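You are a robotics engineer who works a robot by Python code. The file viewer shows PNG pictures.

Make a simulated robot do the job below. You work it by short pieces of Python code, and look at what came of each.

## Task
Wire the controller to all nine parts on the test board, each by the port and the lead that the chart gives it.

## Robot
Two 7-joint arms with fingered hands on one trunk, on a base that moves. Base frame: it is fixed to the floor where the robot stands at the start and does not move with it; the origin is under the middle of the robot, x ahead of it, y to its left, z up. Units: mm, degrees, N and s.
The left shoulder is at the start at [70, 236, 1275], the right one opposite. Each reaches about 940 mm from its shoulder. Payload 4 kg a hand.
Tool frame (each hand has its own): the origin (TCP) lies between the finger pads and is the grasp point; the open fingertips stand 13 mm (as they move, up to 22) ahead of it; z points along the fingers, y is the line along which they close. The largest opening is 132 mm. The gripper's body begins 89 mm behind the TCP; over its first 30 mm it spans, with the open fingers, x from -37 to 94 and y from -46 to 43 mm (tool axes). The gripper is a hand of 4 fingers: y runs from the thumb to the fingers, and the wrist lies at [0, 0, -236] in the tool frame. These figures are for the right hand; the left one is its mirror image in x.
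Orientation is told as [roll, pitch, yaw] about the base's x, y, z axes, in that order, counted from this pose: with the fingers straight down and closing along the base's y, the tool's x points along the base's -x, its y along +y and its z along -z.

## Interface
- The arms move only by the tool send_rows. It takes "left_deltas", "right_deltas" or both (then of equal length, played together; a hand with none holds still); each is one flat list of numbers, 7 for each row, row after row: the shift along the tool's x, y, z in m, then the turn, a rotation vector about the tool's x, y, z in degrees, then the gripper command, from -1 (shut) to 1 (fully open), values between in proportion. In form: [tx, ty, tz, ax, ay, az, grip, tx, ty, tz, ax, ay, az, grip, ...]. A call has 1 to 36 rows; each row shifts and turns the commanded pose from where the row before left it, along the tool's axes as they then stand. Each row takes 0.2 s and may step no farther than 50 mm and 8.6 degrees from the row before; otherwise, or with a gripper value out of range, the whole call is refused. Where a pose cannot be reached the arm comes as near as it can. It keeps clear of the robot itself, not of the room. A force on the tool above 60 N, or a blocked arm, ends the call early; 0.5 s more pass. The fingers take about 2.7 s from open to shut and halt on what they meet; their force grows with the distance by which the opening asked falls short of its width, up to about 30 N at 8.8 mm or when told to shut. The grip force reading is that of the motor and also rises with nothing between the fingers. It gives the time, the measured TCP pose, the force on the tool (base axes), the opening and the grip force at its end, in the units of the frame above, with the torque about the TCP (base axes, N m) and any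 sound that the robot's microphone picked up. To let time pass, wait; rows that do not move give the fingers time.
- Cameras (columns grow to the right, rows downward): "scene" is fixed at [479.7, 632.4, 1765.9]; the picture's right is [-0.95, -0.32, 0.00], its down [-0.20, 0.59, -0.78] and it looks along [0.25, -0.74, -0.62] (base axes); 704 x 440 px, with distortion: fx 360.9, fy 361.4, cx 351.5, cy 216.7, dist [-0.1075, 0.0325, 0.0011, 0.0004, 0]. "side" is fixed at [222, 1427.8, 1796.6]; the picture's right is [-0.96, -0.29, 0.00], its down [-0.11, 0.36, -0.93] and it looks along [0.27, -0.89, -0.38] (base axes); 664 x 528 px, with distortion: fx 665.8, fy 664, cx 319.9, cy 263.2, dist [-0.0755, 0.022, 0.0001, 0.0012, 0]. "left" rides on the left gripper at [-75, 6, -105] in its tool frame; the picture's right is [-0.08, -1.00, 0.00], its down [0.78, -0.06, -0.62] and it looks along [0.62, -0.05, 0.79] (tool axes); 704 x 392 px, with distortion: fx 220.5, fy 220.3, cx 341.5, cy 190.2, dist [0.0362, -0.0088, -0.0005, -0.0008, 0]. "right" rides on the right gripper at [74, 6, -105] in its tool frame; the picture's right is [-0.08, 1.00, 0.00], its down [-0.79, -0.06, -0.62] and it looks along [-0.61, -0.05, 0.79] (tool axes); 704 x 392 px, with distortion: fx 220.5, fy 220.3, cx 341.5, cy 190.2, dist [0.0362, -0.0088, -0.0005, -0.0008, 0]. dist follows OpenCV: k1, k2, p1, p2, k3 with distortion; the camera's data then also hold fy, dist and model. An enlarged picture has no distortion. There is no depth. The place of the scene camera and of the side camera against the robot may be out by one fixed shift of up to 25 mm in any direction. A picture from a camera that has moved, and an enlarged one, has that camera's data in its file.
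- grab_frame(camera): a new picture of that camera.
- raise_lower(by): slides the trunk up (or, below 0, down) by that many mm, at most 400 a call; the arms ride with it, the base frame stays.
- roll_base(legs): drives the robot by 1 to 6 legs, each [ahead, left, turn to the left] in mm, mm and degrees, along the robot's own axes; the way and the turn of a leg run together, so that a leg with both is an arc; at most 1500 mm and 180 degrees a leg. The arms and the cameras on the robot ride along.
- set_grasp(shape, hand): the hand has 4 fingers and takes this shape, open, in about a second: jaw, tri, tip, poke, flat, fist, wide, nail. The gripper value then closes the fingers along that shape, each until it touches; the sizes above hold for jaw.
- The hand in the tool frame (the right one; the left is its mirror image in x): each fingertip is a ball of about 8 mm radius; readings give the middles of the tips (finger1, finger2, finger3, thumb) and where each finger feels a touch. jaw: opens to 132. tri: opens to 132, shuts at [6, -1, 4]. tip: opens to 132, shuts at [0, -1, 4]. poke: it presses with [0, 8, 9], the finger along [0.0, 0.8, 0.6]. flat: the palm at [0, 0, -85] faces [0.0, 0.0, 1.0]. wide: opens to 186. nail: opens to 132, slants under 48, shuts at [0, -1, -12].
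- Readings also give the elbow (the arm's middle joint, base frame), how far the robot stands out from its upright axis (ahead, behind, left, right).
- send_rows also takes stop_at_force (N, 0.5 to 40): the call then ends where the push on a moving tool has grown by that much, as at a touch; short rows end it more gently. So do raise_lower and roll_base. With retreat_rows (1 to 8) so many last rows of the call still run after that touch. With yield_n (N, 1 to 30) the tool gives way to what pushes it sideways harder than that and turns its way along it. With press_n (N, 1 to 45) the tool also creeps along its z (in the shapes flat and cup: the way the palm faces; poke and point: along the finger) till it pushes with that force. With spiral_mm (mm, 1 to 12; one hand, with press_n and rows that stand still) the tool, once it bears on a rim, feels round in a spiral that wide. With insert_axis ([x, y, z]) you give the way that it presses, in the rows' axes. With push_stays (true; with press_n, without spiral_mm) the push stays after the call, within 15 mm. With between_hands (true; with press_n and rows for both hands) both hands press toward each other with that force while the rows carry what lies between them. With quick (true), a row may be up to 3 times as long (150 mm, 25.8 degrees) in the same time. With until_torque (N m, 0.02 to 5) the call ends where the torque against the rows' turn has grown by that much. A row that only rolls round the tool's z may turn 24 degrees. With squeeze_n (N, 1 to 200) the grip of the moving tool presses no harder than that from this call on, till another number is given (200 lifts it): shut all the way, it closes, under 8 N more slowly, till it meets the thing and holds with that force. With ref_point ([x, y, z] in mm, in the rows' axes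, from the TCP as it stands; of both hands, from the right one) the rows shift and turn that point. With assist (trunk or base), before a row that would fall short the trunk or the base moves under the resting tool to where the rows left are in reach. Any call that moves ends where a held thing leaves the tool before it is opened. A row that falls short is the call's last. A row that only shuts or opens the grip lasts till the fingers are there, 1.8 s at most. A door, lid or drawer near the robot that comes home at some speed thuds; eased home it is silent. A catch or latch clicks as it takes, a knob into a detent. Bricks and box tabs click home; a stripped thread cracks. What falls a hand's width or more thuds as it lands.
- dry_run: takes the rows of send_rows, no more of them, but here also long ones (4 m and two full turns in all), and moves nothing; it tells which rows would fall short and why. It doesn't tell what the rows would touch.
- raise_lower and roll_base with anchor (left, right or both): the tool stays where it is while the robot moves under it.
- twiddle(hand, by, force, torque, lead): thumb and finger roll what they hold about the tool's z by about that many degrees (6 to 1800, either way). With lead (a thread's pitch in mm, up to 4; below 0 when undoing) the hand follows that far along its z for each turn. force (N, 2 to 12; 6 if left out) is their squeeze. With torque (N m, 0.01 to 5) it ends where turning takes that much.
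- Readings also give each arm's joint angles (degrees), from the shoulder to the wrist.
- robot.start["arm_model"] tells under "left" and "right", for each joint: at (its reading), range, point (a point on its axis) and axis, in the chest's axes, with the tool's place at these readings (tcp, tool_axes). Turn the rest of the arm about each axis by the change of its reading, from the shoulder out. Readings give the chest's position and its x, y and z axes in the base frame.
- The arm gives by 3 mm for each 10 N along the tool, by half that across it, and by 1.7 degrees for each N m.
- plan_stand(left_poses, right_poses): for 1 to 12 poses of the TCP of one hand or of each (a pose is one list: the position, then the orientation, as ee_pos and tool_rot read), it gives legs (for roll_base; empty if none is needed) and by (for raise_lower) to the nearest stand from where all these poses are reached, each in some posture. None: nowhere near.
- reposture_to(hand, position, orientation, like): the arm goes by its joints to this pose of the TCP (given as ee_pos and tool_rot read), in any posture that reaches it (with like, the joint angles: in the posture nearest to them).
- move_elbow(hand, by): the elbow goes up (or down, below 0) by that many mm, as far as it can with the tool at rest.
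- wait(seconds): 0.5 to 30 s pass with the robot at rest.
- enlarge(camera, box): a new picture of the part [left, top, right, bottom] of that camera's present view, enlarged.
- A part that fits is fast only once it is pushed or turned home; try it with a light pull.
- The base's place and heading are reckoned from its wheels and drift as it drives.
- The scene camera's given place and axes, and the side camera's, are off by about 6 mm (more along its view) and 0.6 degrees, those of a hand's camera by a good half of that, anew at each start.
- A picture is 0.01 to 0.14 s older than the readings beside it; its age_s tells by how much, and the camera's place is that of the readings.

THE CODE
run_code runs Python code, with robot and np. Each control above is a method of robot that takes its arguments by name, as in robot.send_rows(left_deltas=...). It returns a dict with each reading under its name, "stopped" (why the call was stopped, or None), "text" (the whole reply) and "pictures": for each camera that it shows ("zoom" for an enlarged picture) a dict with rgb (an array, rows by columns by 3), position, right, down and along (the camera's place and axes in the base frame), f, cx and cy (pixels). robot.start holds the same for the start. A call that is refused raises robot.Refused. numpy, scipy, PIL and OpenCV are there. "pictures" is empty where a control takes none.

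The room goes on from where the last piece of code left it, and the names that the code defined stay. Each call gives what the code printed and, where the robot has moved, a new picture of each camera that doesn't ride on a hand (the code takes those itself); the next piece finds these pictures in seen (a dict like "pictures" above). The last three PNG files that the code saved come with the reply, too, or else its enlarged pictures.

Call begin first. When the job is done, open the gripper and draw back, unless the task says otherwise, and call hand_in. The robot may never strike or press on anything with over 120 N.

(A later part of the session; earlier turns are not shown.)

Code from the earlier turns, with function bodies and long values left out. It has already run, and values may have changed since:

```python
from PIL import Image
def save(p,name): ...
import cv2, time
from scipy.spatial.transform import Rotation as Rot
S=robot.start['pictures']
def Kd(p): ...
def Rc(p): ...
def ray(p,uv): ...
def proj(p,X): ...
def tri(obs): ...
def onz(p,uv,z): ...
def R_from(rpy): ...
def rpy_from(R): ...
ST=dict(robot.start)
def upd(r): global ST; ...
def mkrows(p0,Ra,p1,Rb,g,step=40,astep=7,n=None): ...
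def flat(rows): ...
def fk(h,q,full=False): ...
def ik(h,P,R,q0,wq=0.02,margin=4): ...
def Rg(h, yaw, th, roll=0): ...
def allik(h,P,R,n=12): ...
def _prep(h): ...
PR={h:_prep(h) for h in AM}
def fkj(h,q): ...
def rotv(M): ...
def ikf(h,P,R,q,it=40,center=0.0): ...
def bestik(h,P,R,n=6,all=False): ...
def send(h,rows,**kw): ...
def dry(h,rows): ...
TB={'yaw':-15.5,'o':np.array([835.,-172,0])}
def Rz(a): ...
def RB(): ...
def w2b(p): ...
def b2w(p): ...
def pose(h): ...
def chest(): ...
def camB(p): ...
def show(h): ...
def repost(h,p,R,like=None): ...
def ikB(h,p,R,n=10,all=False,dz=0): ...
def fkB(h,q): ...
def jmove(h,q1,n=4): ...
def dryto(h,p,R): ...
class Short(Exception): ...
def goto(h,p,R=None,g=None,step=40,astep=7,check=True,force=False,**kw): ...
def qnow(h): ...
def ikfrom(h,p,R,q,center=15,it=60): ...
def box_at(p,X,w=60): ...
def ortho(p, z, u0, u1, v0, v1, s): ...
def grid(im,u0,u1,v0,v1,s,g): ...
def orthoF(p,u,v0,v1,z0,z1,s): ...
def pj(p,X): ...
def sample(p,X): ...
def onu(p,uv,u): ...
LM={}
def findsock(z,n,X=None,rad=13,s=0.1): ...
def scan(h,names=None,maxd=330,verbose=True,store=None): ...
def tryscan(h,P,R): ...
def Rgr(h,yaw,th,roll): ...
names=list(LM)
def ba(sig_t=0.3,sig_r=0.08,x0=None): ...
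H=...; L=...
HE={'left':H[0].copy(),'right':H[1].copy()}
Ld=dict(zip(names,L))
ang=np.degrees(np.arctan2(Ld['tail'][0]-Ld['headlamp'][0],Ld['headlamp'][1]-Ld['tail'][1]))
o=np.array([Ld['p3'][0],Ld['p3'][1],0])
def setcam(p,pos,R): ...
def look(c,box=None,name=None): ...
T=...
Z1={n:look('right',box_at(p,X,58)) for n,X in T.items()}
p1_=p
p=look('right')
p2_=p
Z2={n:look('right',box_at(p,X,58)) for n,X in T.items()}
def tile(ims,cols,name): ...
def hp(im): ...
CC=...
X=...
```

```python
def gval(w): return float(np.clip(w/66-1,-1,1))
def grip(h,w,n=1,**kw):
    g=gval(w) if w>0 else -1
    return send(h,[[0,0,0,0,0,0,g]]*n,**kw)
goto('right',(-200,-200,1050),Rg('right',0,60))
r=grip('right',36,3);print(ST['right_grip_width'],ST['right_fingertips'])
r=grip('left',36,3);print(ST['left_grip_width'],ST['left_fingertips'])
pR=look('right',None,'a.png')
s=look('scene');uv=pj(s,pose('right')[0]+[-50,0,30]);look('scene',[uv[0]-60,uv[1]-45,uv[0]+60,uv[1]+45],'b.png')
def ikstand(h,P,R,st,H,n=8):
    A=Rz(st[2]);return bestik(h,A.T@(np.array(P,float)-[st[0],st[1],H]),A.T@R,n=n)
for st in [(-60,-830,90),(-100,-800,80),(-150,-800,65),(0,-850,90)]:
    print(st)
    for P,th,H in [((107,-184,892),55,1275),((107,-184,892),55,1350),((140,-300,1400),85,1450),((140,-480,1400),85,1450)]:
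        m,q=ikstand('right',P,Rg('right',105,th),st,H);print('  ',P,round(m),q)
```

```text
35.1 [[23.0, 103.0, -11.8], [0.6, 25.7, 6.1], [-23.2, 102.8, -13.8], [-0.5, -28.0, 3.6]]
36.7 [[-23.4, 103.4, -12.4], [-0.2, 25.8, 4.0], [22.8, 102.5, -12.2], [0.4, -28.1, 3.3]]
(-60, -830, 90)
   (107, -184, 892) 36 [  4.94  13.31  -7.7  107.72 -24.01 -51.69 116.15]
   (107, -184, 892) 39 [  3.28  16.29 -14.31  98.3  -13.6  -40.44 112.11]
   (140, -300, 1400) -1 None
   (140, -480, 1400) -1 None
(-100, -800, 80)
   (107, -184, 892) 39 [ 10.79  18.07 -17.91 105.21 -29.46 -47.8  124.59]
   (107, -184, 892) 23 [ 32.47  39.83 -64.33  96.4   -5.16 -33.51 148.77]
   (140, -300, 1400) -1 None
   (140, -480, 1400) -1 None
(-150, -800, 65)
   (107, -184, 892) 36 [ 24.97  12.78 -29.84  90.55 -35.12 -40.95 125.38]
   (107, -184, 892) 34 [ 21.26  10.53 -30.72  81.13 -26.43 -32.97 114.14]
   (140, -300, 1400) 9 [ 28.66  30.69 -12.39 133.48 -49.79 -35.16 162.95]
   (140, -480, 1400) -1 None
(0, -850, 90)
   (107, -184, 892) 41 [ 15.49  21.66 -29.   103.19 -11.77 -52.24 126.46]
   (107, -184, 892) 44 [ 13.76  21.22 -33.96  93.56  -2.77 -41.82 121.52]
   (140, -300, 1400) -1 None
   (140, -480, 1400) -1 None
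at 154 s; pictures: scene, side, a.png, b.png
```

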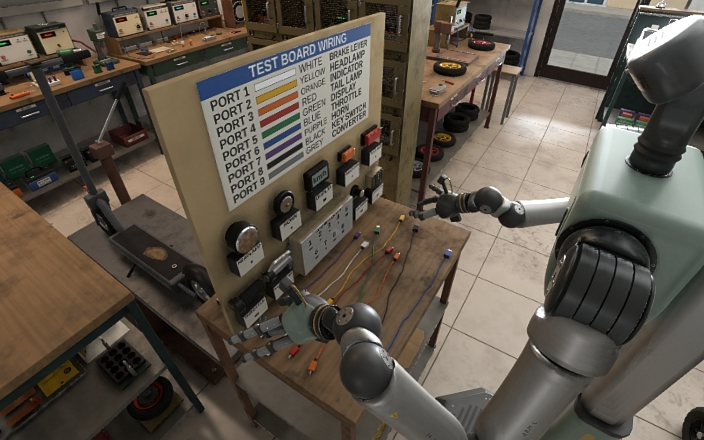

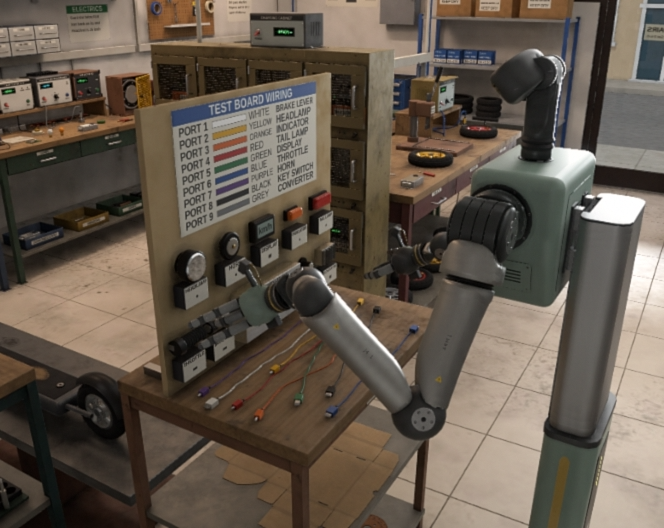

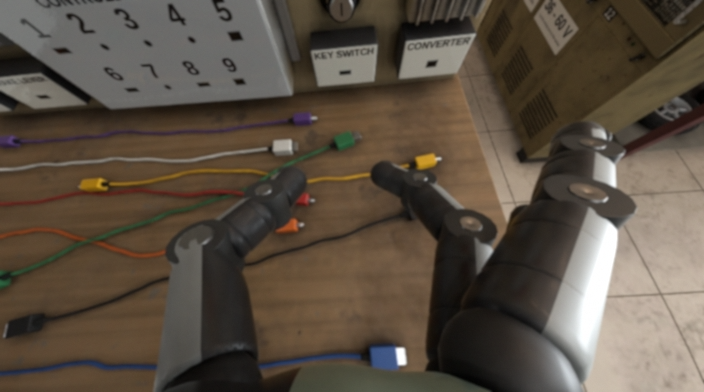

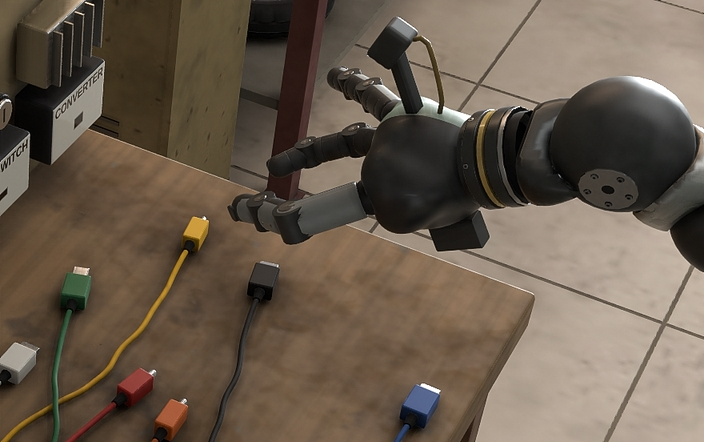

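```python
def intool(p,uv,x=0):
    P,R=p['tool'];o,v=ray(p,uv);o=R.T@(o-P);v=R.T@v;return o+v*(x-o[0])/v[0]
for n,uv in [('thumb tip c',(292,180)),('thumb tip in',(307,180)),('j1 out',(247,188)),('link out',(215,218)),('j2 out',(168,245)),('prox',(162,340)),('fing tip c',(385,175)),('j1',(437,178)),('j2 out',(497,228))]: print(n,intool(pR,uv,0 if 'j' not in n else 5))
P,R=pR['tool'];print('cam in tool',R.T@(pR['position']-P))
```

```text
thumb tip c [  0.   -25.93   6.25]
thumb tip in [  0.   -16.88   5.3 ]
j1 out [  5.   -46.91  -6.09]
link out [  0.   -58.69 -22.69]
j2 out [  5.   -66.56 -42.34]
prox [  0.   -50.48 -74.52]
fing tip c [ 0.   28.61  5.45]
j1 [ 5.   52.65 -7.51]
j2 out [  5.    63.17 -42.25]
cam in tool [  72.87    8.75 -100.74]
at 154 s; pictures: none, as the robot has not moved
```

```python
def base():
    x,y,a=ST['robot x, y, heading'];p=w2b([x,y,0]);return np.array([p[0],p[1],a-TB['yaw']])
def drive(u,v,a=None):
    b=base();a=b[2] if a is None else a
    d=Rz(b[2]).T@np.array([u-b[0],v-b[1],0]);legs=[]
    if np.hypot(d[0],d[1])>1: legs.append([float(d[0]),float(d[1]),0])
    if abs(a-b[2])>.2: legs.append([0,0,float(a-b[2])])
    r=upd(robot.roll_base(legs=legs))
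    if r['stopped']: print('STOPPED',r['stopped'])
    print('base',base());return r
def trunk(H):
    d=H-chest()[0][2]
    while abs(d)>2:
        s=float(np.clip(d,-400,400));r=upd(robot.raise_lower(by=s));d-=s
        if r['stopped']: print('STOPPED',r['stopped']);break
trunk(1450);c,A=chest();print(c,base())
goto('left',c+[440,250,-400],Rg('left',0,35));goto('right',c+[440,-250,-400],Rg('right',0,35));show('left');show('right');print(ST['stands out'])
drive(-820,0);drive(-820,-830);drive(-520,-830,65)
look('right',None,'a.png');look('left',None,'b.png');
```

```text
[-712.24   19.83 1448.8 ] [-715.78   20.39   -1.73]
Traceback (most recent call last):
  File "code46", line 18, in <module>
    goto('left',c+[440,250,-400],Rg('left',0,35));goto('right',c+[440,-250,-400],Rg('right',0,35));show('left');show('right');print(ST['stands out'])
    ~~~~^^^^^^^^^^^^^^^^^^^^^^^^^^^^^^^^^^^^^^^^^
  File "code25", line 8, in goto
    if 'every row' not in t: raise Short(t)
                             ^^^^^^^^^^^^^^
Short: left hand would fall short: row 3, 5 (row 3: joint 5, 7 at its end (1 is at the shoulder); short by 28.0 mm and 4.0 degrees; another posture of the arm reaches the last pose; with assist the robot looks for a place from which the rows are in reach)
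at 156 s; pictures: scene, side
```

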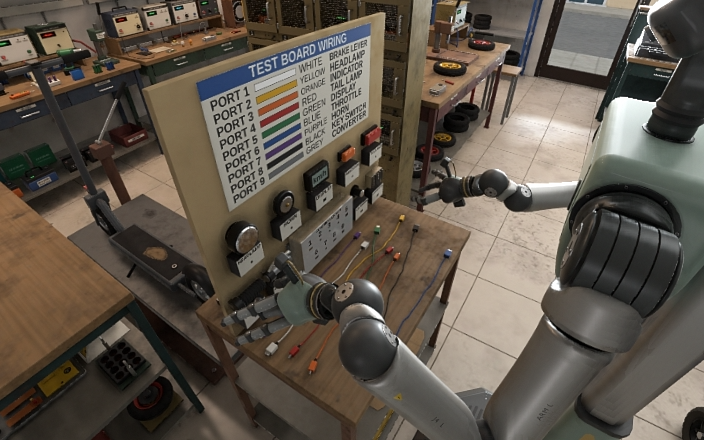

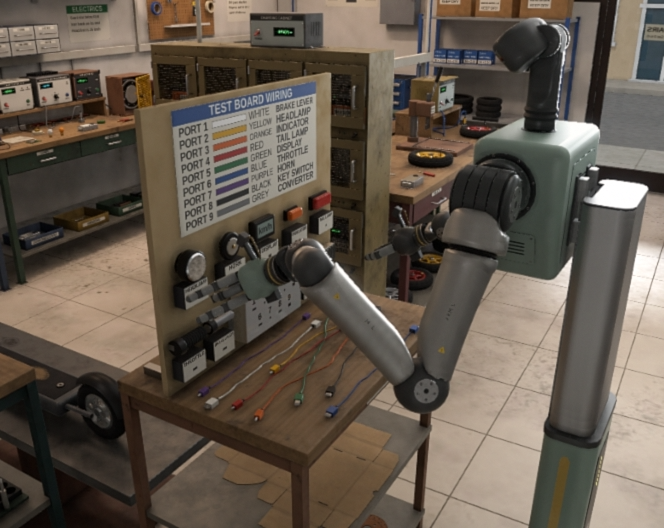

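```python
def manifold(h,p,R,q0,ds=4,N=60):
    c,A=chest();P=A.T@(np.array(p,float)-c);Rr=A.T@R;rg=PR[h][7]
    q0,e,m=ikf(h,P,Rr,q0,it=30)
    if e>1: return []
    out=[(0,q0)]
    for sg in(1,-1):
        q=q0.copy();d=None
        for k in range(1,N):
            J=fkj(h,q)[2];n=np.linalg.svd(J)[2][-1]
            if d is None:
                n=n*sg*np.sign(fkj(h,q+n)[3][3][2]-fkj(h,q)[3][3][2])
            elif n@d<0:n=-n
            d=n;q2,e,m=ikf(h,P,Rr,q+n*ds,it=6)
            if e>.5 or m<=0.01:break
            q=q2;out.append((sg*k,q.copy()))
    out.sort(key=lambda x:x[0])
    return [(k,q,np.minimum(q-rg[:,0],rg[:,1]-q),(c+A@fkj(h,q)[3][3])) for k,q in out]
show('left')
for k,q,m,e in manifold('left',*pose('left'),qnow('left'))[::3]: print(k,q.round(),m.min().round(),e.round())
print()
c,A=chest()
for k,q,m,e in manifold('left',c+[440,250,-400],Rg('left',0,35),[5,10,0,110,0,-80,100])[::3]: print(k,q.round(),m.min().round(),e.round())
```

```text
left B [-146.59  389.64 1206.6 ] rpy [ -0.3  -59.8   -1.33] F [ 0.07  0.12 -0.5 ] w 36.8 gf 0.1 q [  1.1  24.4  32.1 130.1 -75.5 -49.  163.1] elb [-602.46  410.28 1138.8 ]
-3 [  5.  18.  36. 129. -83. -52. 160.] 1.0 [-578.  374. 1127.]
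0 [  1.  24.  32. 130. -75. -49. 162.] 9.0 [-600.  410. 1139.]
3 [ -3.  31.  28. 130. -68. -47. 165.] 7.0 [-619.  446. 1158.]
6 [ -7.  38.  25. 131. -60. -45. 167.] 5.0 [-634.  480. 1183.]
9 [-11.  46.  22. 131. -53. -44. 170.] 2.0 [-645.  512. 1214.]

-28 [-11.  15. -21. 136.  83. -84.  33.] 1.0 [-671.  333. 1111.]
-25 [-14.  11. -17. 137.  74. -83.  37.] 7.0 [-688.  311. 1108.]
-22 [-16.   7. -14. 137.  64. -82.  42.] 7.0 [-702.  292. 1108.]
-19 [-18.   4. -10. 138.  55. -82.  47.] 6.0 [-713.  275. 1109.]
-16 [-19.   1.  -7. 138.  45. -81.  52.] 6.0 [-723.  259. 1111.]
-13 [-21.  -2.  -4. 138.  35. -81.  57.] 6.0 [-731.  244. 1113.]
-10 [-21.  -4.  -0. 138.  25. -81.  63.] 6.0 [-736.  229. 1115.]
-7 [-22.  -7.   3. 138.  16. -81.  68.] 6.0 [-739.  215. 1117.]
-4 [-22. -10.   6. 138.   6. -81.  74.] 6.0 [-739.  202. 1119.]
-1 [-22. -12.  10. 138.  -4. -81.  80.] 6.0 [-737.  189. 1121.]
2 [-21. -15.  13. 138. -13. -81.  85.] 6.0 [-732.  176. 1122.]
5 [-20. -17.  17. 138. -23. -81.  91.] 6.0 [-725.  164. 1124.]
8 [-18. -19.  21. 138. -33. -81.  96.] 4.0 [-716.  152. 1125.]
11 [-16. -22.  25. 138. -42. -81. 101.] 1.0 [-705.  141. 1126.]
at 156 s; pictures: none, as the robot has not moved
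```

```python
def gofirst(h,cands,**kw):
    for P,R in cands:
        try: goto(h,P,R,**kw);return True
        except Short as e: last=e
    print('none',last);return False
goto('left',(-200,290,1060),Rg('left',0,55));show('left')
ok=gofirst('left',[(c+[440,250,-420],Rg('left',y,35)) for y in(0,20,-20)]);show('left')
ok2=gofirst('right',[(c+[440,-250,-420],Rg('right',y,35)) for y in(0,-20,20)]);show('right');print(ST['stands out'])
if ok and ok2:
    drive(-820,0);drive(-820,-830);drive(-520,-830,65)
    look('right',None,'a.png');look('left',None,'b.png');
```

```text
left B [-199.94  290.11 1060.9 ] rpy [ -0.   -54.9   -0.03] F [-0.7  -0.48  0.1 ] w 36.8 gf 0.0 q [-22.1  -1.2  12.6 130.4 -17.4 -52.2 100.9] elb [-739.47  257.69 1112.2 ]
left B [-271.12  268.49 1028.9 ] rpy [ -0.1  -35.2    0.17] F [ 0.07 -0.29  1.2 ] w 36.8 gf 0.0 q [-19.3  -9.3  20.  135.4 -46.9 -76.2 118.6] elb [-724.41  212.49 1114.3 ]
right B [-273.87 -229.92 1027.4 ] rpy [  -0.1    35.2  -179.93] F [-0.82  0.    0.2 ] w 35.1 gf 0.0 q [-15.4   1.9  13.7 132.8 -62.6 -75.6 142.9] elb [-715.34 -237.33 1106.8 ]
[477.0, 288.0, 376.0, 363.0]
base [-822.27    0.69   -1.83]
base [-815.8  -823.01   -2.23]
base [-517.49 -829.99   63.97]
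at 173 s; pictures: scene, side, a.png, b.png
```

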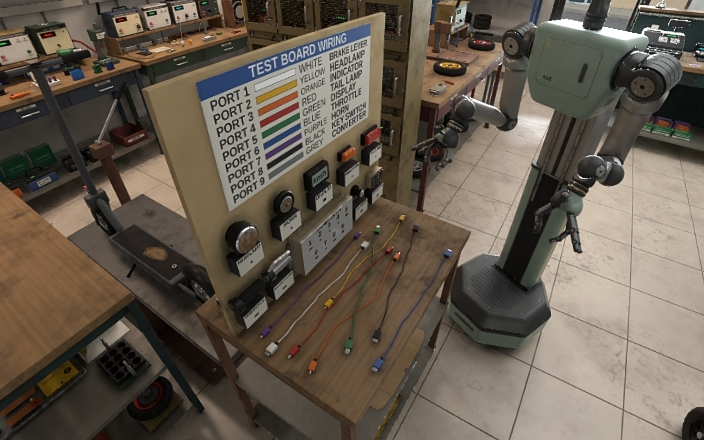

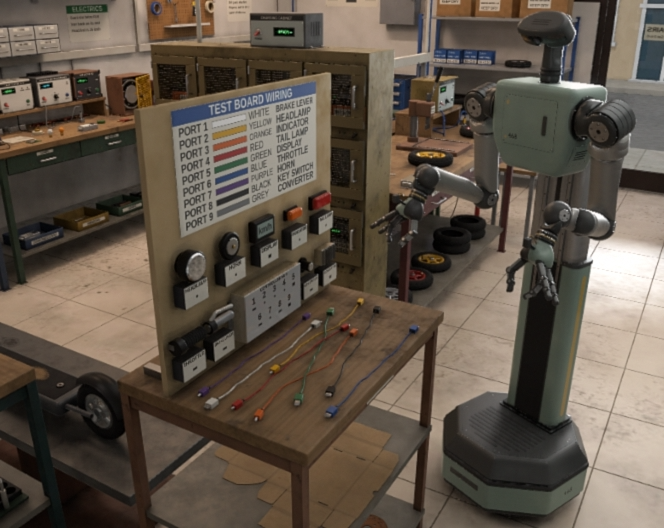

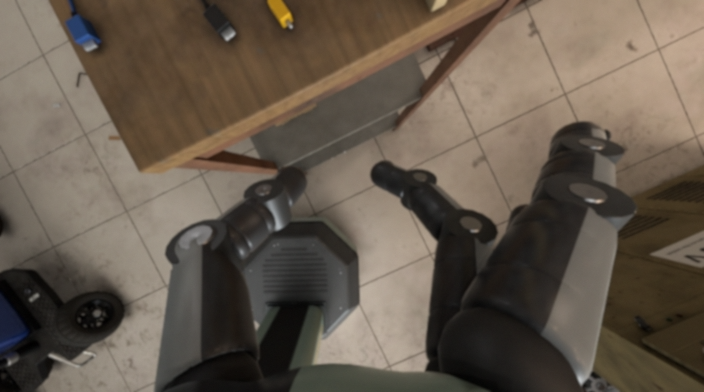

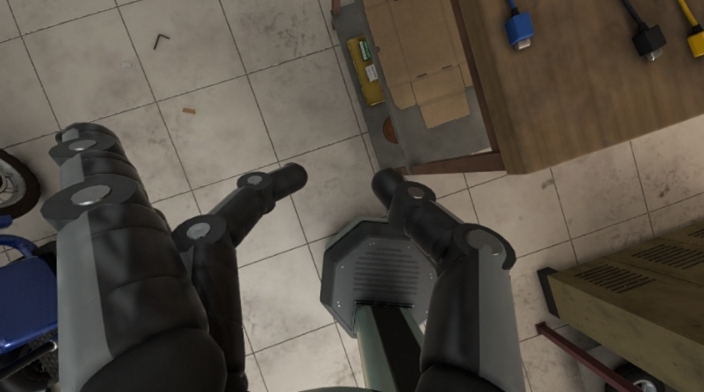

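```python
p=look('right');print(onz(p,(280,10),892),onz(p,(219,20),892),'board corner',onz(p,(432,8),882))
p=look('left');print(onz(p,(649,39),892),'hexkey',onz(p,(161,40),0),'bit',onz(p,(189,110),0))
p0_=camB(S['left']);print('at start',onz(p0_,(239,128),0),onz(p0_,(292,143),0))
drive(-150,-830)
show('right')
goto('right',(190,-470,1030),Rg('right',90,70));show('right')
p=look('right',None,'a.png')
```

```text
[ -86.95 -325.47  892.  ] [-153.7  -301.37  892.  ] board corner [  67.94 -402.09  882.  ]
[-158.37 -299.49  892.  ] hexkey [-1083.1    577.85     0.  ] bit [-1092.99   238.52     0.  ]
at start [-1128.89   559.55     0.  ] [-1123.78   215.43     0.  ]
base [-149.31 -835.36   64.47]
right B [ 256.58 -529.61 1026.7 ] rpy [  -0.1    35.1  -113.93] F [ 0.41  0.41 -0.5 ] w 35.1 gf 0.1 q [-15.2   1.3  14.  132.7 -63.  -75.8 142.6] elb [  78.74 -931.03 1107.  ]
right B [ 188.72 -470.14 1030.4 ] rpy [  0.5   69.8  -89.53] F [ 1.14 -0.03 -0.2 ] w 35.1 gf 0.1 q [-29.4  24.2  -9.4 122.7 -10.2 -16.3 106. ] elb [  153.79 -1049.2   1157.4 ]
at 177 s; pictures: scene, side, a.png
```

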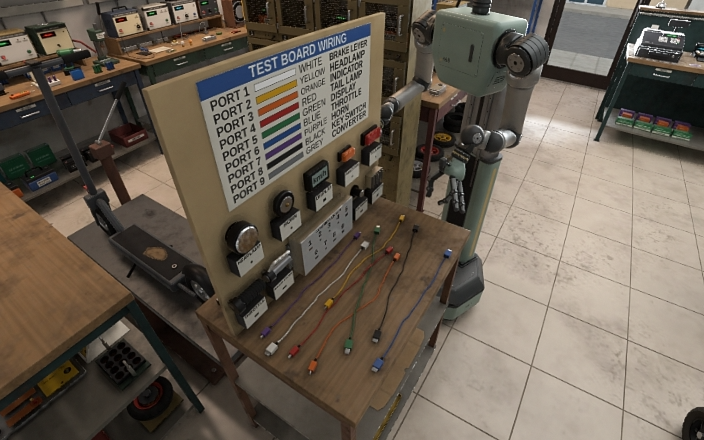

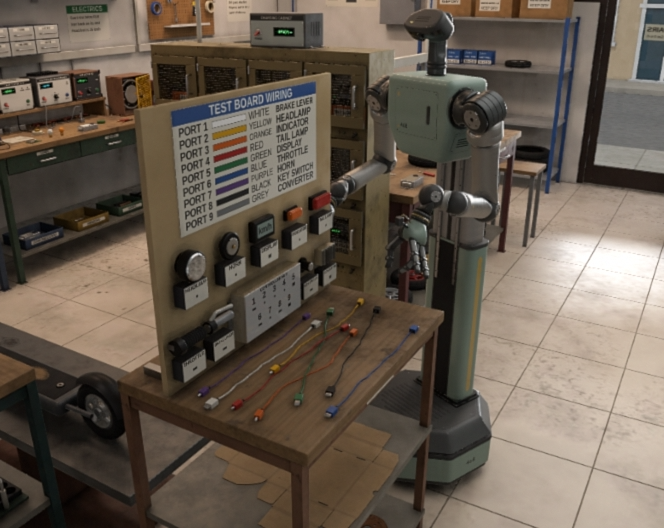

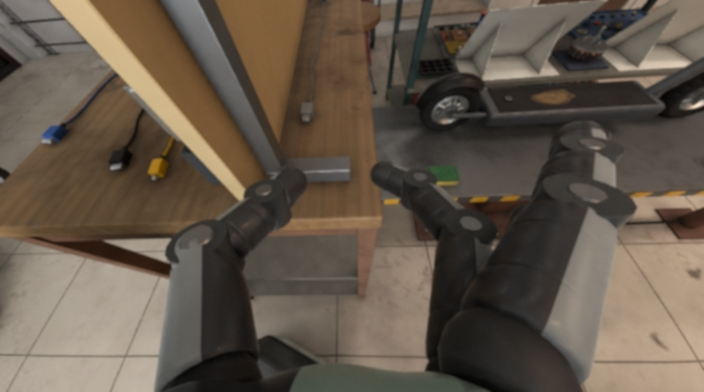

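```python
z=look('right',[240,60,400,240],'a.png')
b=(20,260,-430,-100,0.45)
grid(ortho(z,882,*b),*b,20).save('b.png')
for n,uv,zz in [('plug',(307,110),892),('back1',(282,130),882),('back2',(300,50),882),('edge1',(382,222),882),('edge2',(362,20),882),('post',(284,172),900)]: print(n,onz(p,uv,zz))
```

```text
plug [ 131.05 -222.79  892.  ]
back1 [  88.99 -255.96  882.  ]
back2 [102.36  -2.85 882.  ]
edge1 [ 232.09 -430.19  882.  ]
edge2 [250.6  115.94 882.  ]
post [ 108.43 -357.78  900.  ]
at 177 s; pictures: a.png, b.png
```

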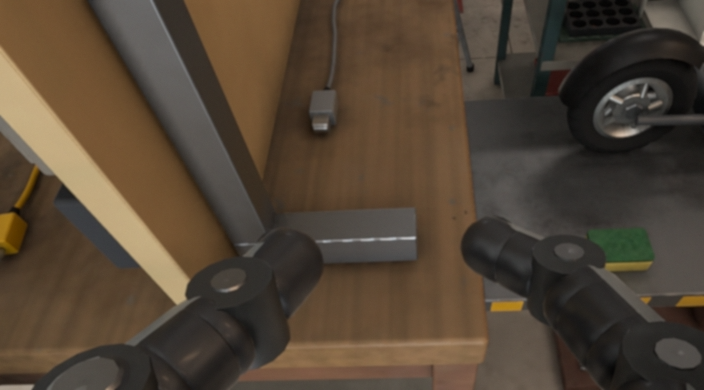

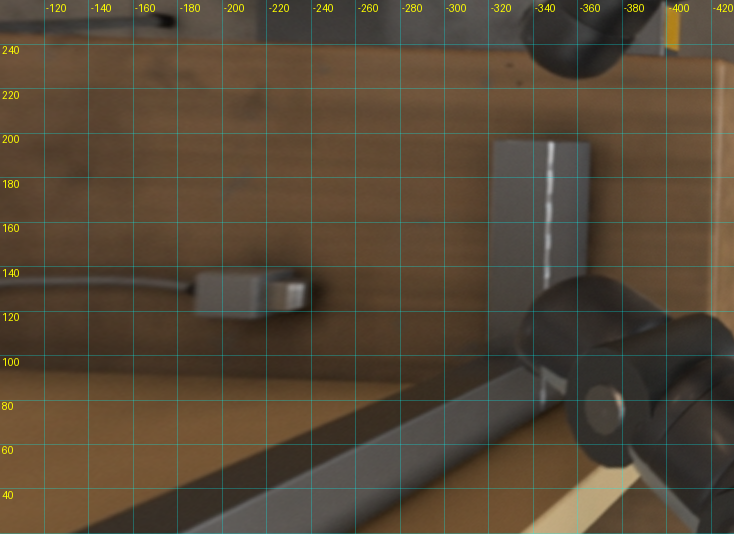

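```python
PIN=np.array([0,-1.,4.5])
def gopin(h,X,R=None,**kw):
    R=pose(h)[1] if R is None else R
    return goto(h,np.array(X,float)-R@PIN,R,**kw)
def pin(h): p,R=pose(h);return p+R@PIN
def tips(h): p,R=pose(h);return p+np.array(ST[h+'_fingertips'])@R.T
c,A=chest()
goto('left',c+A@[520,270,-260],Rg('left',65,62));show('left')
goto('right',(220,-420,1150),Rg('right',100,75))
trunk(1300);show('right')
Rq=Rg('right',135,50,4)
print(ikB('right',(150,-200,890),Rq),ikB('right',(170,-218,890),Rg('right',95,50,4)))
gopin('right',(200,-260,1000),Rg('right',110,55,4))
gopin('right',(165,-205,940),Rq);show('right')
p=look('right',None,'a.png')
z=look('right',box_at(p,(125,-218,890),80),'b.png')
b=(70,200,-290,-140,0.25)
grid(ortho(z,896,*b),*b,10).save('c.png')
```

```text
left B [-169.62 -244.69 1188.1 ] rpy [  0.7  -61.8   64.37] F [ 0.65 -0.15  0.4 ] w 36.8 gf 0.1 q [-10.3  -5.9  20.6 142.4 -43.1 -64.6 118.3] elb [-327.62 -705.98 1101.8 ]
right B [ 221.3  -420.51 1000.9 ] rpy [  0.2   75.3  -79.93] F [-0.19 -0.05  0.8 ] w 35.1 gf 0.0 q [-14.7  36.9  -3.3 127.1 -26.5 -15.8 129.1] elb [ 258.58 -997.37 1023.2 ]
(np.float64(33.66090642143544), array([ 55.31,  21.17, -58.19,  59.19, -50.34,   1.12, 123.28])) (np.float64(29.264260681906197), array([ 20.53,   6.26, -21.81,  88.28, -24.31, -51.21, 108.83]))
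right B [ 170.41 -206.05  942.4 ] rpy [  5.8   49.5  -40.63] F [ 0.14 -0.99 -0.7 ] w 35.1 gf 0.0 q [ 50.7  18.7 -35.4  63.1 -66.2 -12.9 118. ] elb [ 293.32 -664.43 1110.1 ]
at 187 s; pictures: scene, side, a.png, b.png, c.png
```

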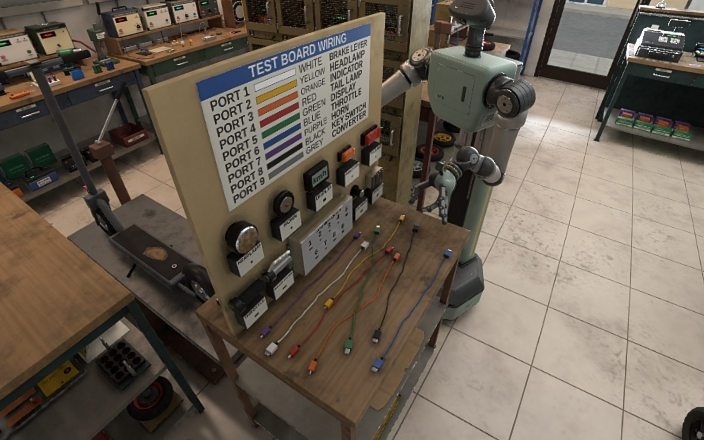

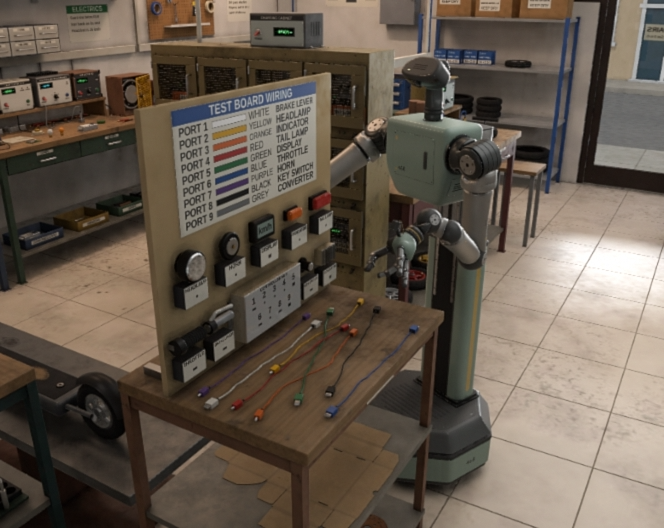

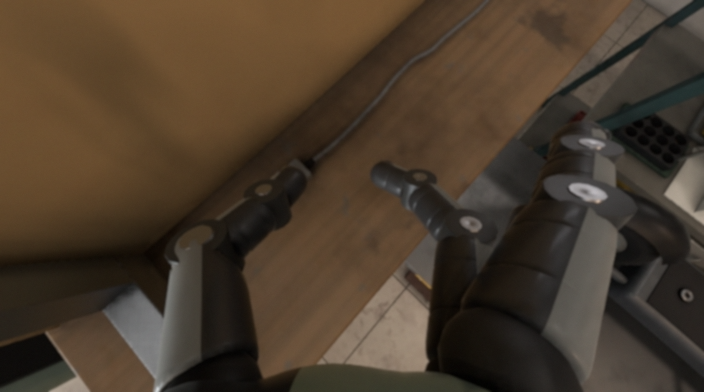

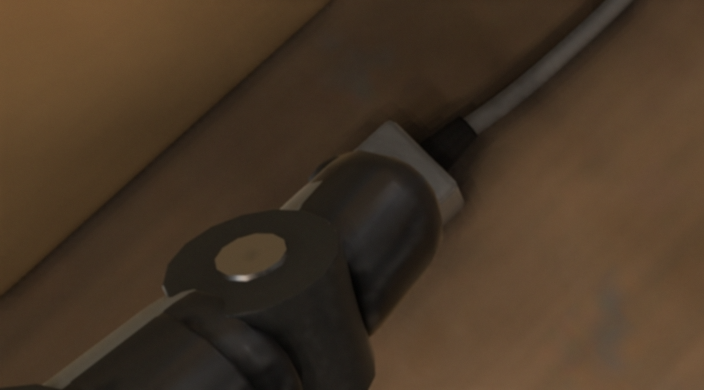

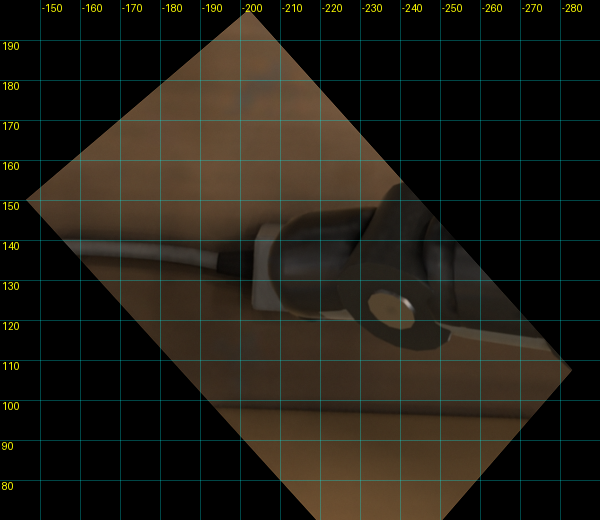

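```python
def shift(h,d,**kw):
    p,R=pose(h);return goto(h,p+np.array(d,float),R,**kw)
print(onz(z,(100,222),882),onz(z,(300,25),882))
t=tips('right');print(t)
r=shift('right',[112-t[3,0],-216-t[3,1],915-t[3,2]],step=8,stop_at_force=4)
t=tips('right');print(t)
r=shift('right',[112-t[3,0],-216-t[3,1],892.5-t[3,2]],step=3,stop_at_force=3)
print(tips('right'));show('right');print(r['text'][:300])
p=look('right');z=look('right',[240,110,440,222],'a.png')
```

```text
[  90.61 -253.63  882.  ] [  89.87 -198.95  882.  ]
[[ 237.81 -130.42  974.27]
 [ 185.16 -184.2   940.6 ]
 [ 261.45 -151.24  940.42]
 [ 149.06 -223.95  937.86]]
[[ 198.61 -121.98  951.17]
 [ 145.87 -175.67  917.5 ]
 [ 222.22 -142.84  917.32]
 [ 109.7  -215.36  914.76]]
[[ 201.52 -122.08  929.27]
 [ 148.78 -175.77  895.6 ]
 [ 225.13 -142.94  895.42]
 [ 112.61 -215.46  892.86]]
right B [ 133.99 -197.59  897.4 ] rpy [  5.8   49.5  -40.73] F [ 0.7  -0.75 -0.7 ] w 35.1 gf 0.0 q [ 47.7  15.  -37.8  60.1 -60.2 -13.7 114. ] elb [ 272.22 -664.53 1089.2 ]
time: 191.2
left_ee_pos: [589.6, -324.8, 1037.7]
left_tool_rot: [0.6, -61.9, 50.7]
left_ft_force: [0.5, 0.1, 0.1]
left_ft_torque: [0.01, 0.04, -0.03]
left_grip_width: 36.8
left_finger_force: 0.1
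left_shape: tip
left_fingertips: [[-23.3, 101.9, -12.4], [-0.2, 25.8, 4.0], [23.3, 101.4, -12.2], [0.4, -
at 191 s; pictures: scene, side, a.png
```

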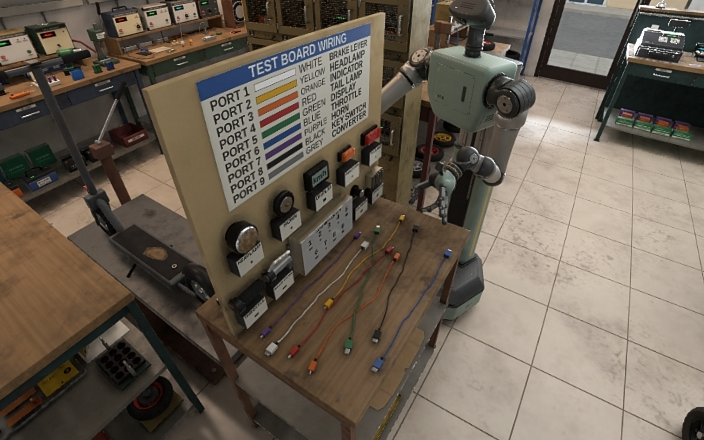

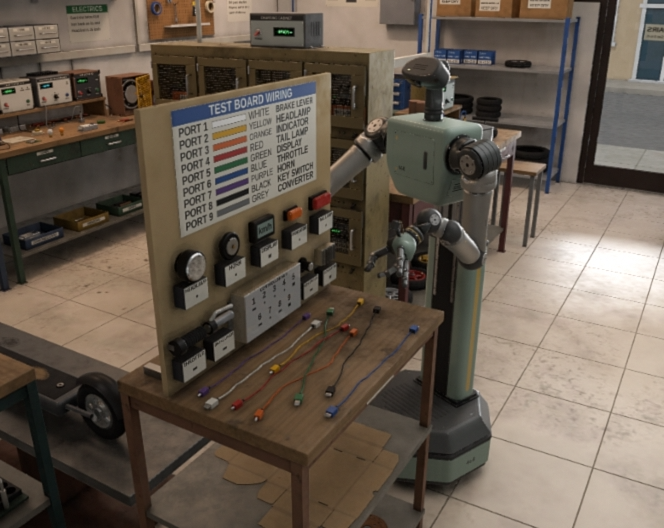

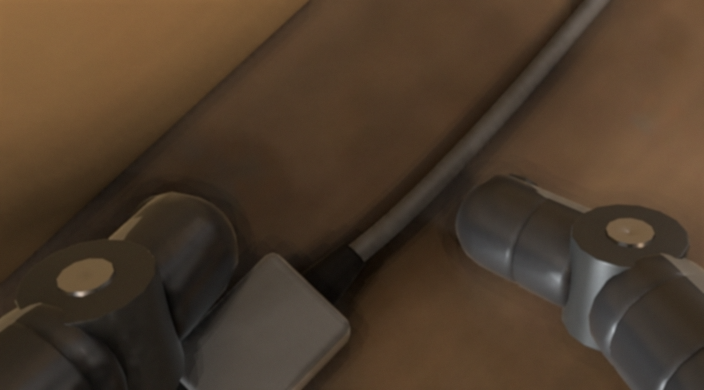

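```python
def F(h): return RB().T@np.array(ST[h+'_ft_force'])
r=shift('right',[0,0,-6],step=0.7,stop_at_force=2.5,check=False);print(tips('right')[:,2],F('right'),r['text'].split('time:')[0]);print([k for k in r if 'touch' in k or 'feel' in k])
zc=tips('right')[3,2]
shift('right',[0,0,2.0],step=2,check=False);print(tips('right')[:,2],F('right'))
shift('right',[42,0,0],step=4,stop_at_force=5);print(tips('right'),F('right'))
z=look('right',[240,110,440,222],'a.png')
shift('right',[-3,0,40],step=10)
gopin('right',(172,-218,945),Rg('right',92,50,4));show('right')
p=look('right',None,'b.png')
z=look('right',box_at(p,(172,-218,890),70))
b=(130,220,-270,-160,0.2)
grid(ortho(z,896,*b),*b,10).save('c.png')
```

```text
STOPPED stopped in row 8 (right hand): the force on the tool changed by as much as was asked; the commanded pose now lies on the row's line, as far along as the tool got
[926.67 893.   892.82 890.26] [-0.9   1.12  1.2 ] 
['right_touch']
[928.26 894.67 894.41 891.99] [-0.39 -0.51  0.  ]
[[ 244.2  -122.02  930.27]
 [ 191.42 -175.67  896.61]
 [ 267.76 -142.84  896.36]
 [ 155.24 -215.35  893.86]] [ 0.19  0.05 -1.2 ]
right B [ 171.46 -221.45  948.5 ] rpy [  6.5   49.9  -82.93] F [0.39 0.1  0.1 ] w 35.1 gf 0.1 q [ 32.   18.8 -36.2  95.7 -34.3 -54.5 140. ] elb [ 263.29 -736.31 1031.9 ]
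at 200 s; pictures: scene, side, a.png, b.png, c.png
```

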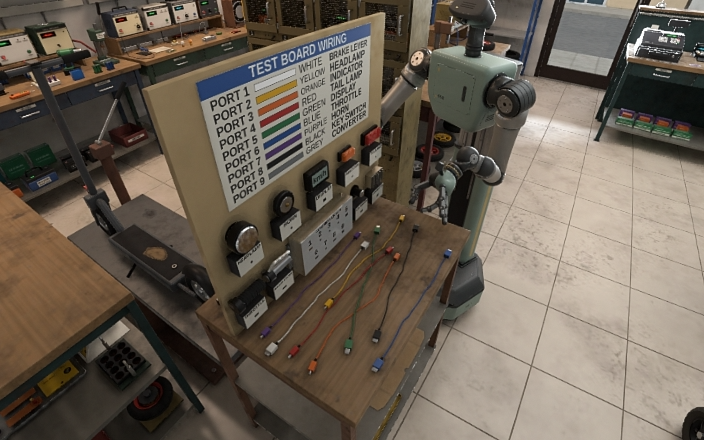

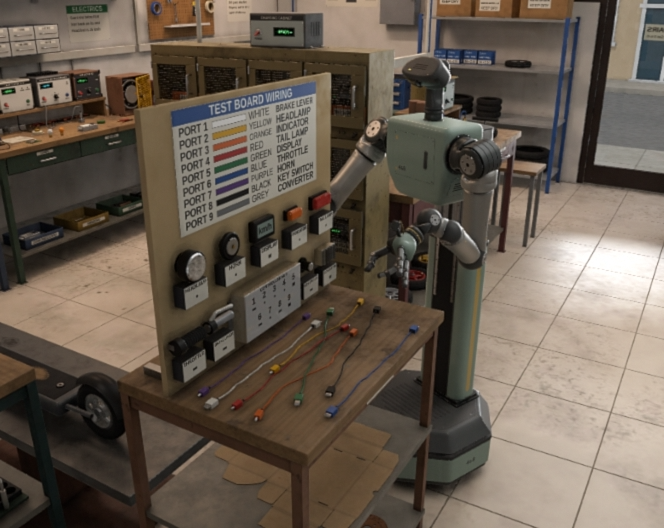

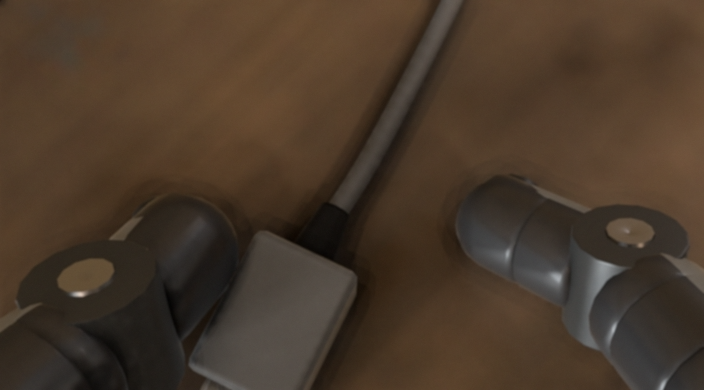

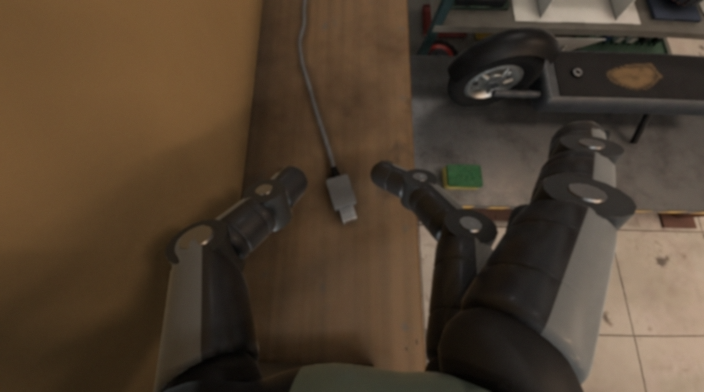

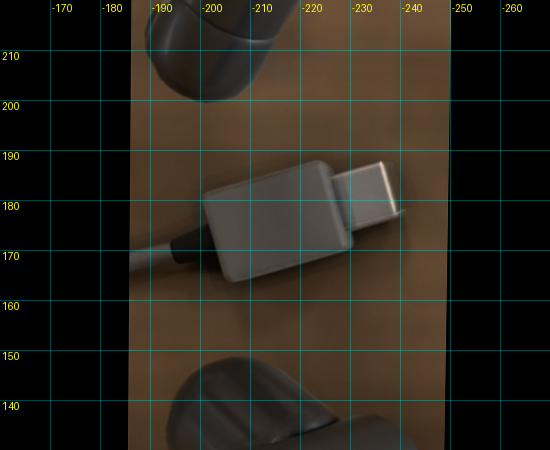

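```python
Rq=Rg('right',107,50,3)
gopin('right',(175.7,-214.5,915),Rq,step=15)
gopin('right',(175.7,-214.5,892.5),Rq,step=4,stop_at_force=4);print(pin('right'),tips('right')[:,2])
look('right',[260,130,420,220],'a.png')
r=send('right',[[0,0,0,0,0,0,-1]]*2,squeeze_n=15);print(r['text'][r['text'].find('right_ee'):])
look('right',[280,140,400,207],'b.png')
shift('right',[0,0,40],step=8);show('right')
look('right',[280,140,400,207],'c.png');
```

```text
[ 175.18 -213.73  894.35] [928.13 895.25 894.12 893.06]
right_ee_pos: [932.6, -379.9, 897.4]
right_tool_rot: [4.9, 49.9, -83.1]
right_ft_force: [0.4, 0.9, -0.6]
right_mean force: [0.06, -0.03, -0.05]
right_ft_torque: [0.01, -0.01, 0.01]
right_grip_width: 14.6
right_finger_force: 15.5
right_shape: tip
right_fingertips: [[22.7, 95.5, -8.0], [0.0, 12.9, 4.9], [-23.4, 95.6, -6.6], [-0.4, -18.3, 3.2]]
right_touch: [-, [0.3, 8.3, 4.5], -, [-0.3, -10.0, 3.1]]
right_joint angles: [33.4, 20.7, -35.1, 84.0, -41.6, -34.6, 131.3]
right_elbow: [903.4, -905.9, 1039.2]
right joints allow a turn about the tool's z of: [80.0, -360.0]
trunk travel left (down, up): [-780.0, 160.0]
robot x, y, heading: [466.4, -901.6, 50.5]
stands out: [782.0, 288.0, 384.0, 423.0]
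chest position: [465.2, -895.2, 1301.3]
chest axes: [[0.6393, 0.769, -0.0026], [-0.769, 0.6393, 0.0001], [0.0017, 0.002, 1.0]]
right B [ 176.05 -215.46  936.  ] rpy [  5.    49.9  -69.13] F [ 0.73 -0.03 -0.6 ] w 14.5 gf 15.0 q [ 35.5  20.5 -32.5  87.4 -48.1 -37.8 136.4] elb [ 276.4  -725.63 1045.4 ]
at 206 s; pictures: scene, side, a.png, b.png, c.png
```

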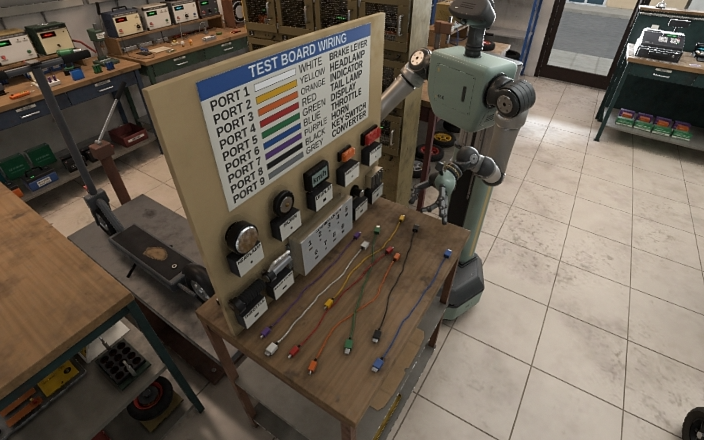

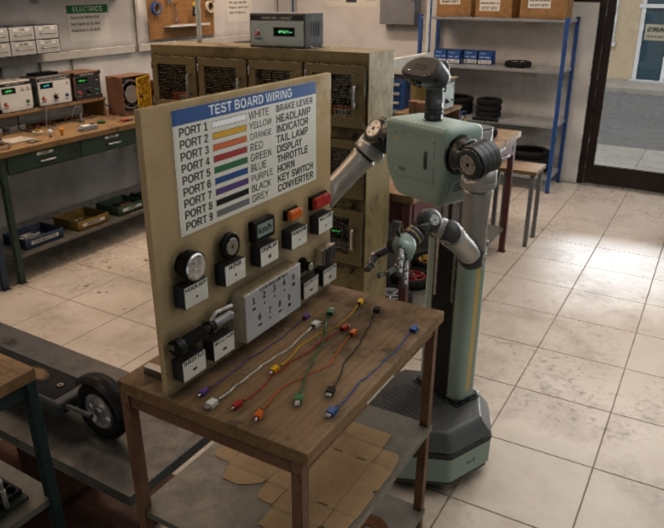

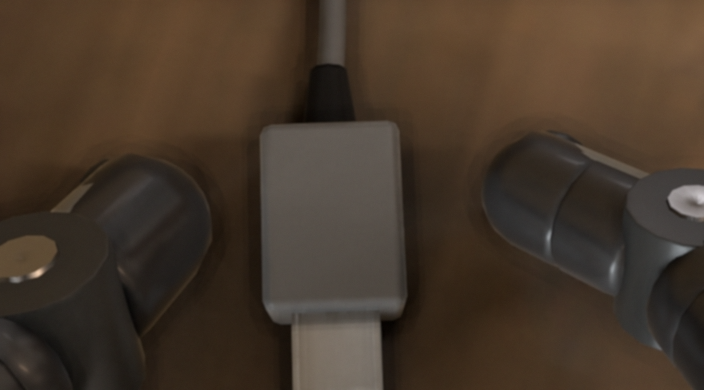

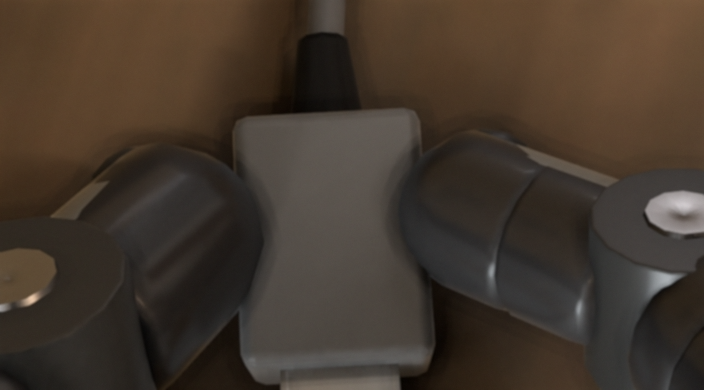

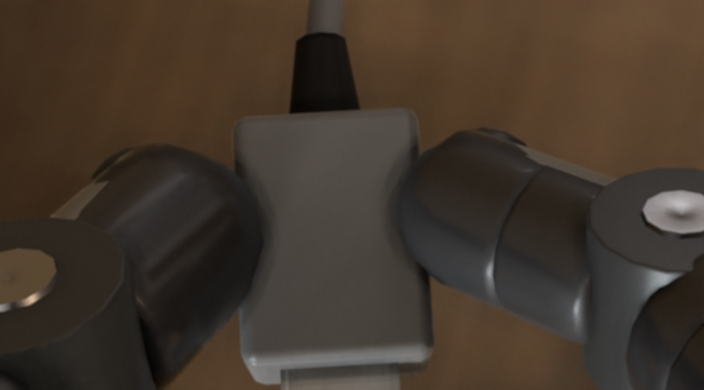

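```python
gopin('right',(185,-200,1100),Rg('right',100,65,0),step=20);show('right')
trunk(1455);show('right')
for P,th in [((185,-200,1400),90),((185,-200,1400),100),((185,-200,1420),105)]: print(dryto('right',P,Rg('right',95,th)))
look('right',None,'a.png');
```

```text
right B [ 187.22 -203.62 1102.4 ] rpy [ -0.2   65.2  -80.23] F [ 0.22 -0.46  0.3 ] w 14.5 gf 15.0 q [ 38.2  20.9 -24.  101.5 -49.8 -40.9 148.7] elb [ 290.18 -716.43 1058.9 ]
right B [ 188.22 -204.3  1258.2 ] rpy [ -0.1   65.1  -80.13] F [-0.32 -0.39  0.4 ] w 14.5 gf 15.4 q [ 38.3  21.  -24.3 101.3 -49.4 -40.8 148.6] elb [ 289.87 -717.64 1215.1 ]
every row is in reach
every row is in reach
every row is in reach
at 212 s; pictures: scene, side, a.png
```

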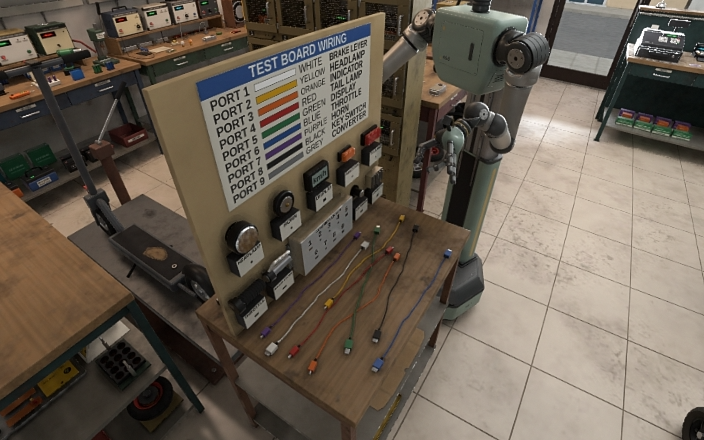

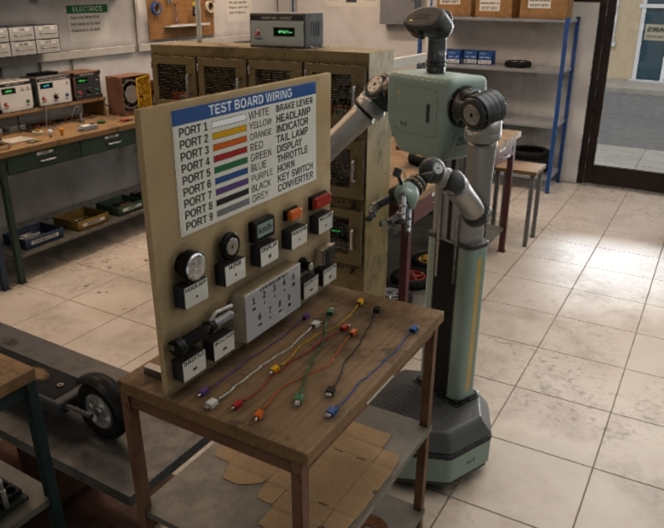

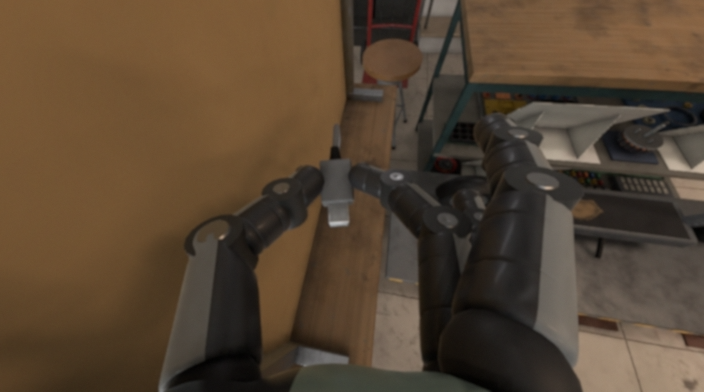

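```python
goto('right',(185,-190,1425),Rg('right',95,90),step=15);show('right')
upd(robot.wait(seconds=1.5))
p=look('right',None,'a.png');look('right',[250,200,450,392],'b.png');
```

```text
right B [ 185.15 -189.91 1426.1 ] rpy [ -73.7    89.8  -158.73] F [ 0.1   0.02 -0.8 ] w 14.4 gf 15.2 q [ 38.6  16.8 -22.4 108.9 -25.7 -38.9 135.4] elb [ 272.74 -696.86 1210.  ]
at 218 s; pictures: scene, side, a.png, b.png
```

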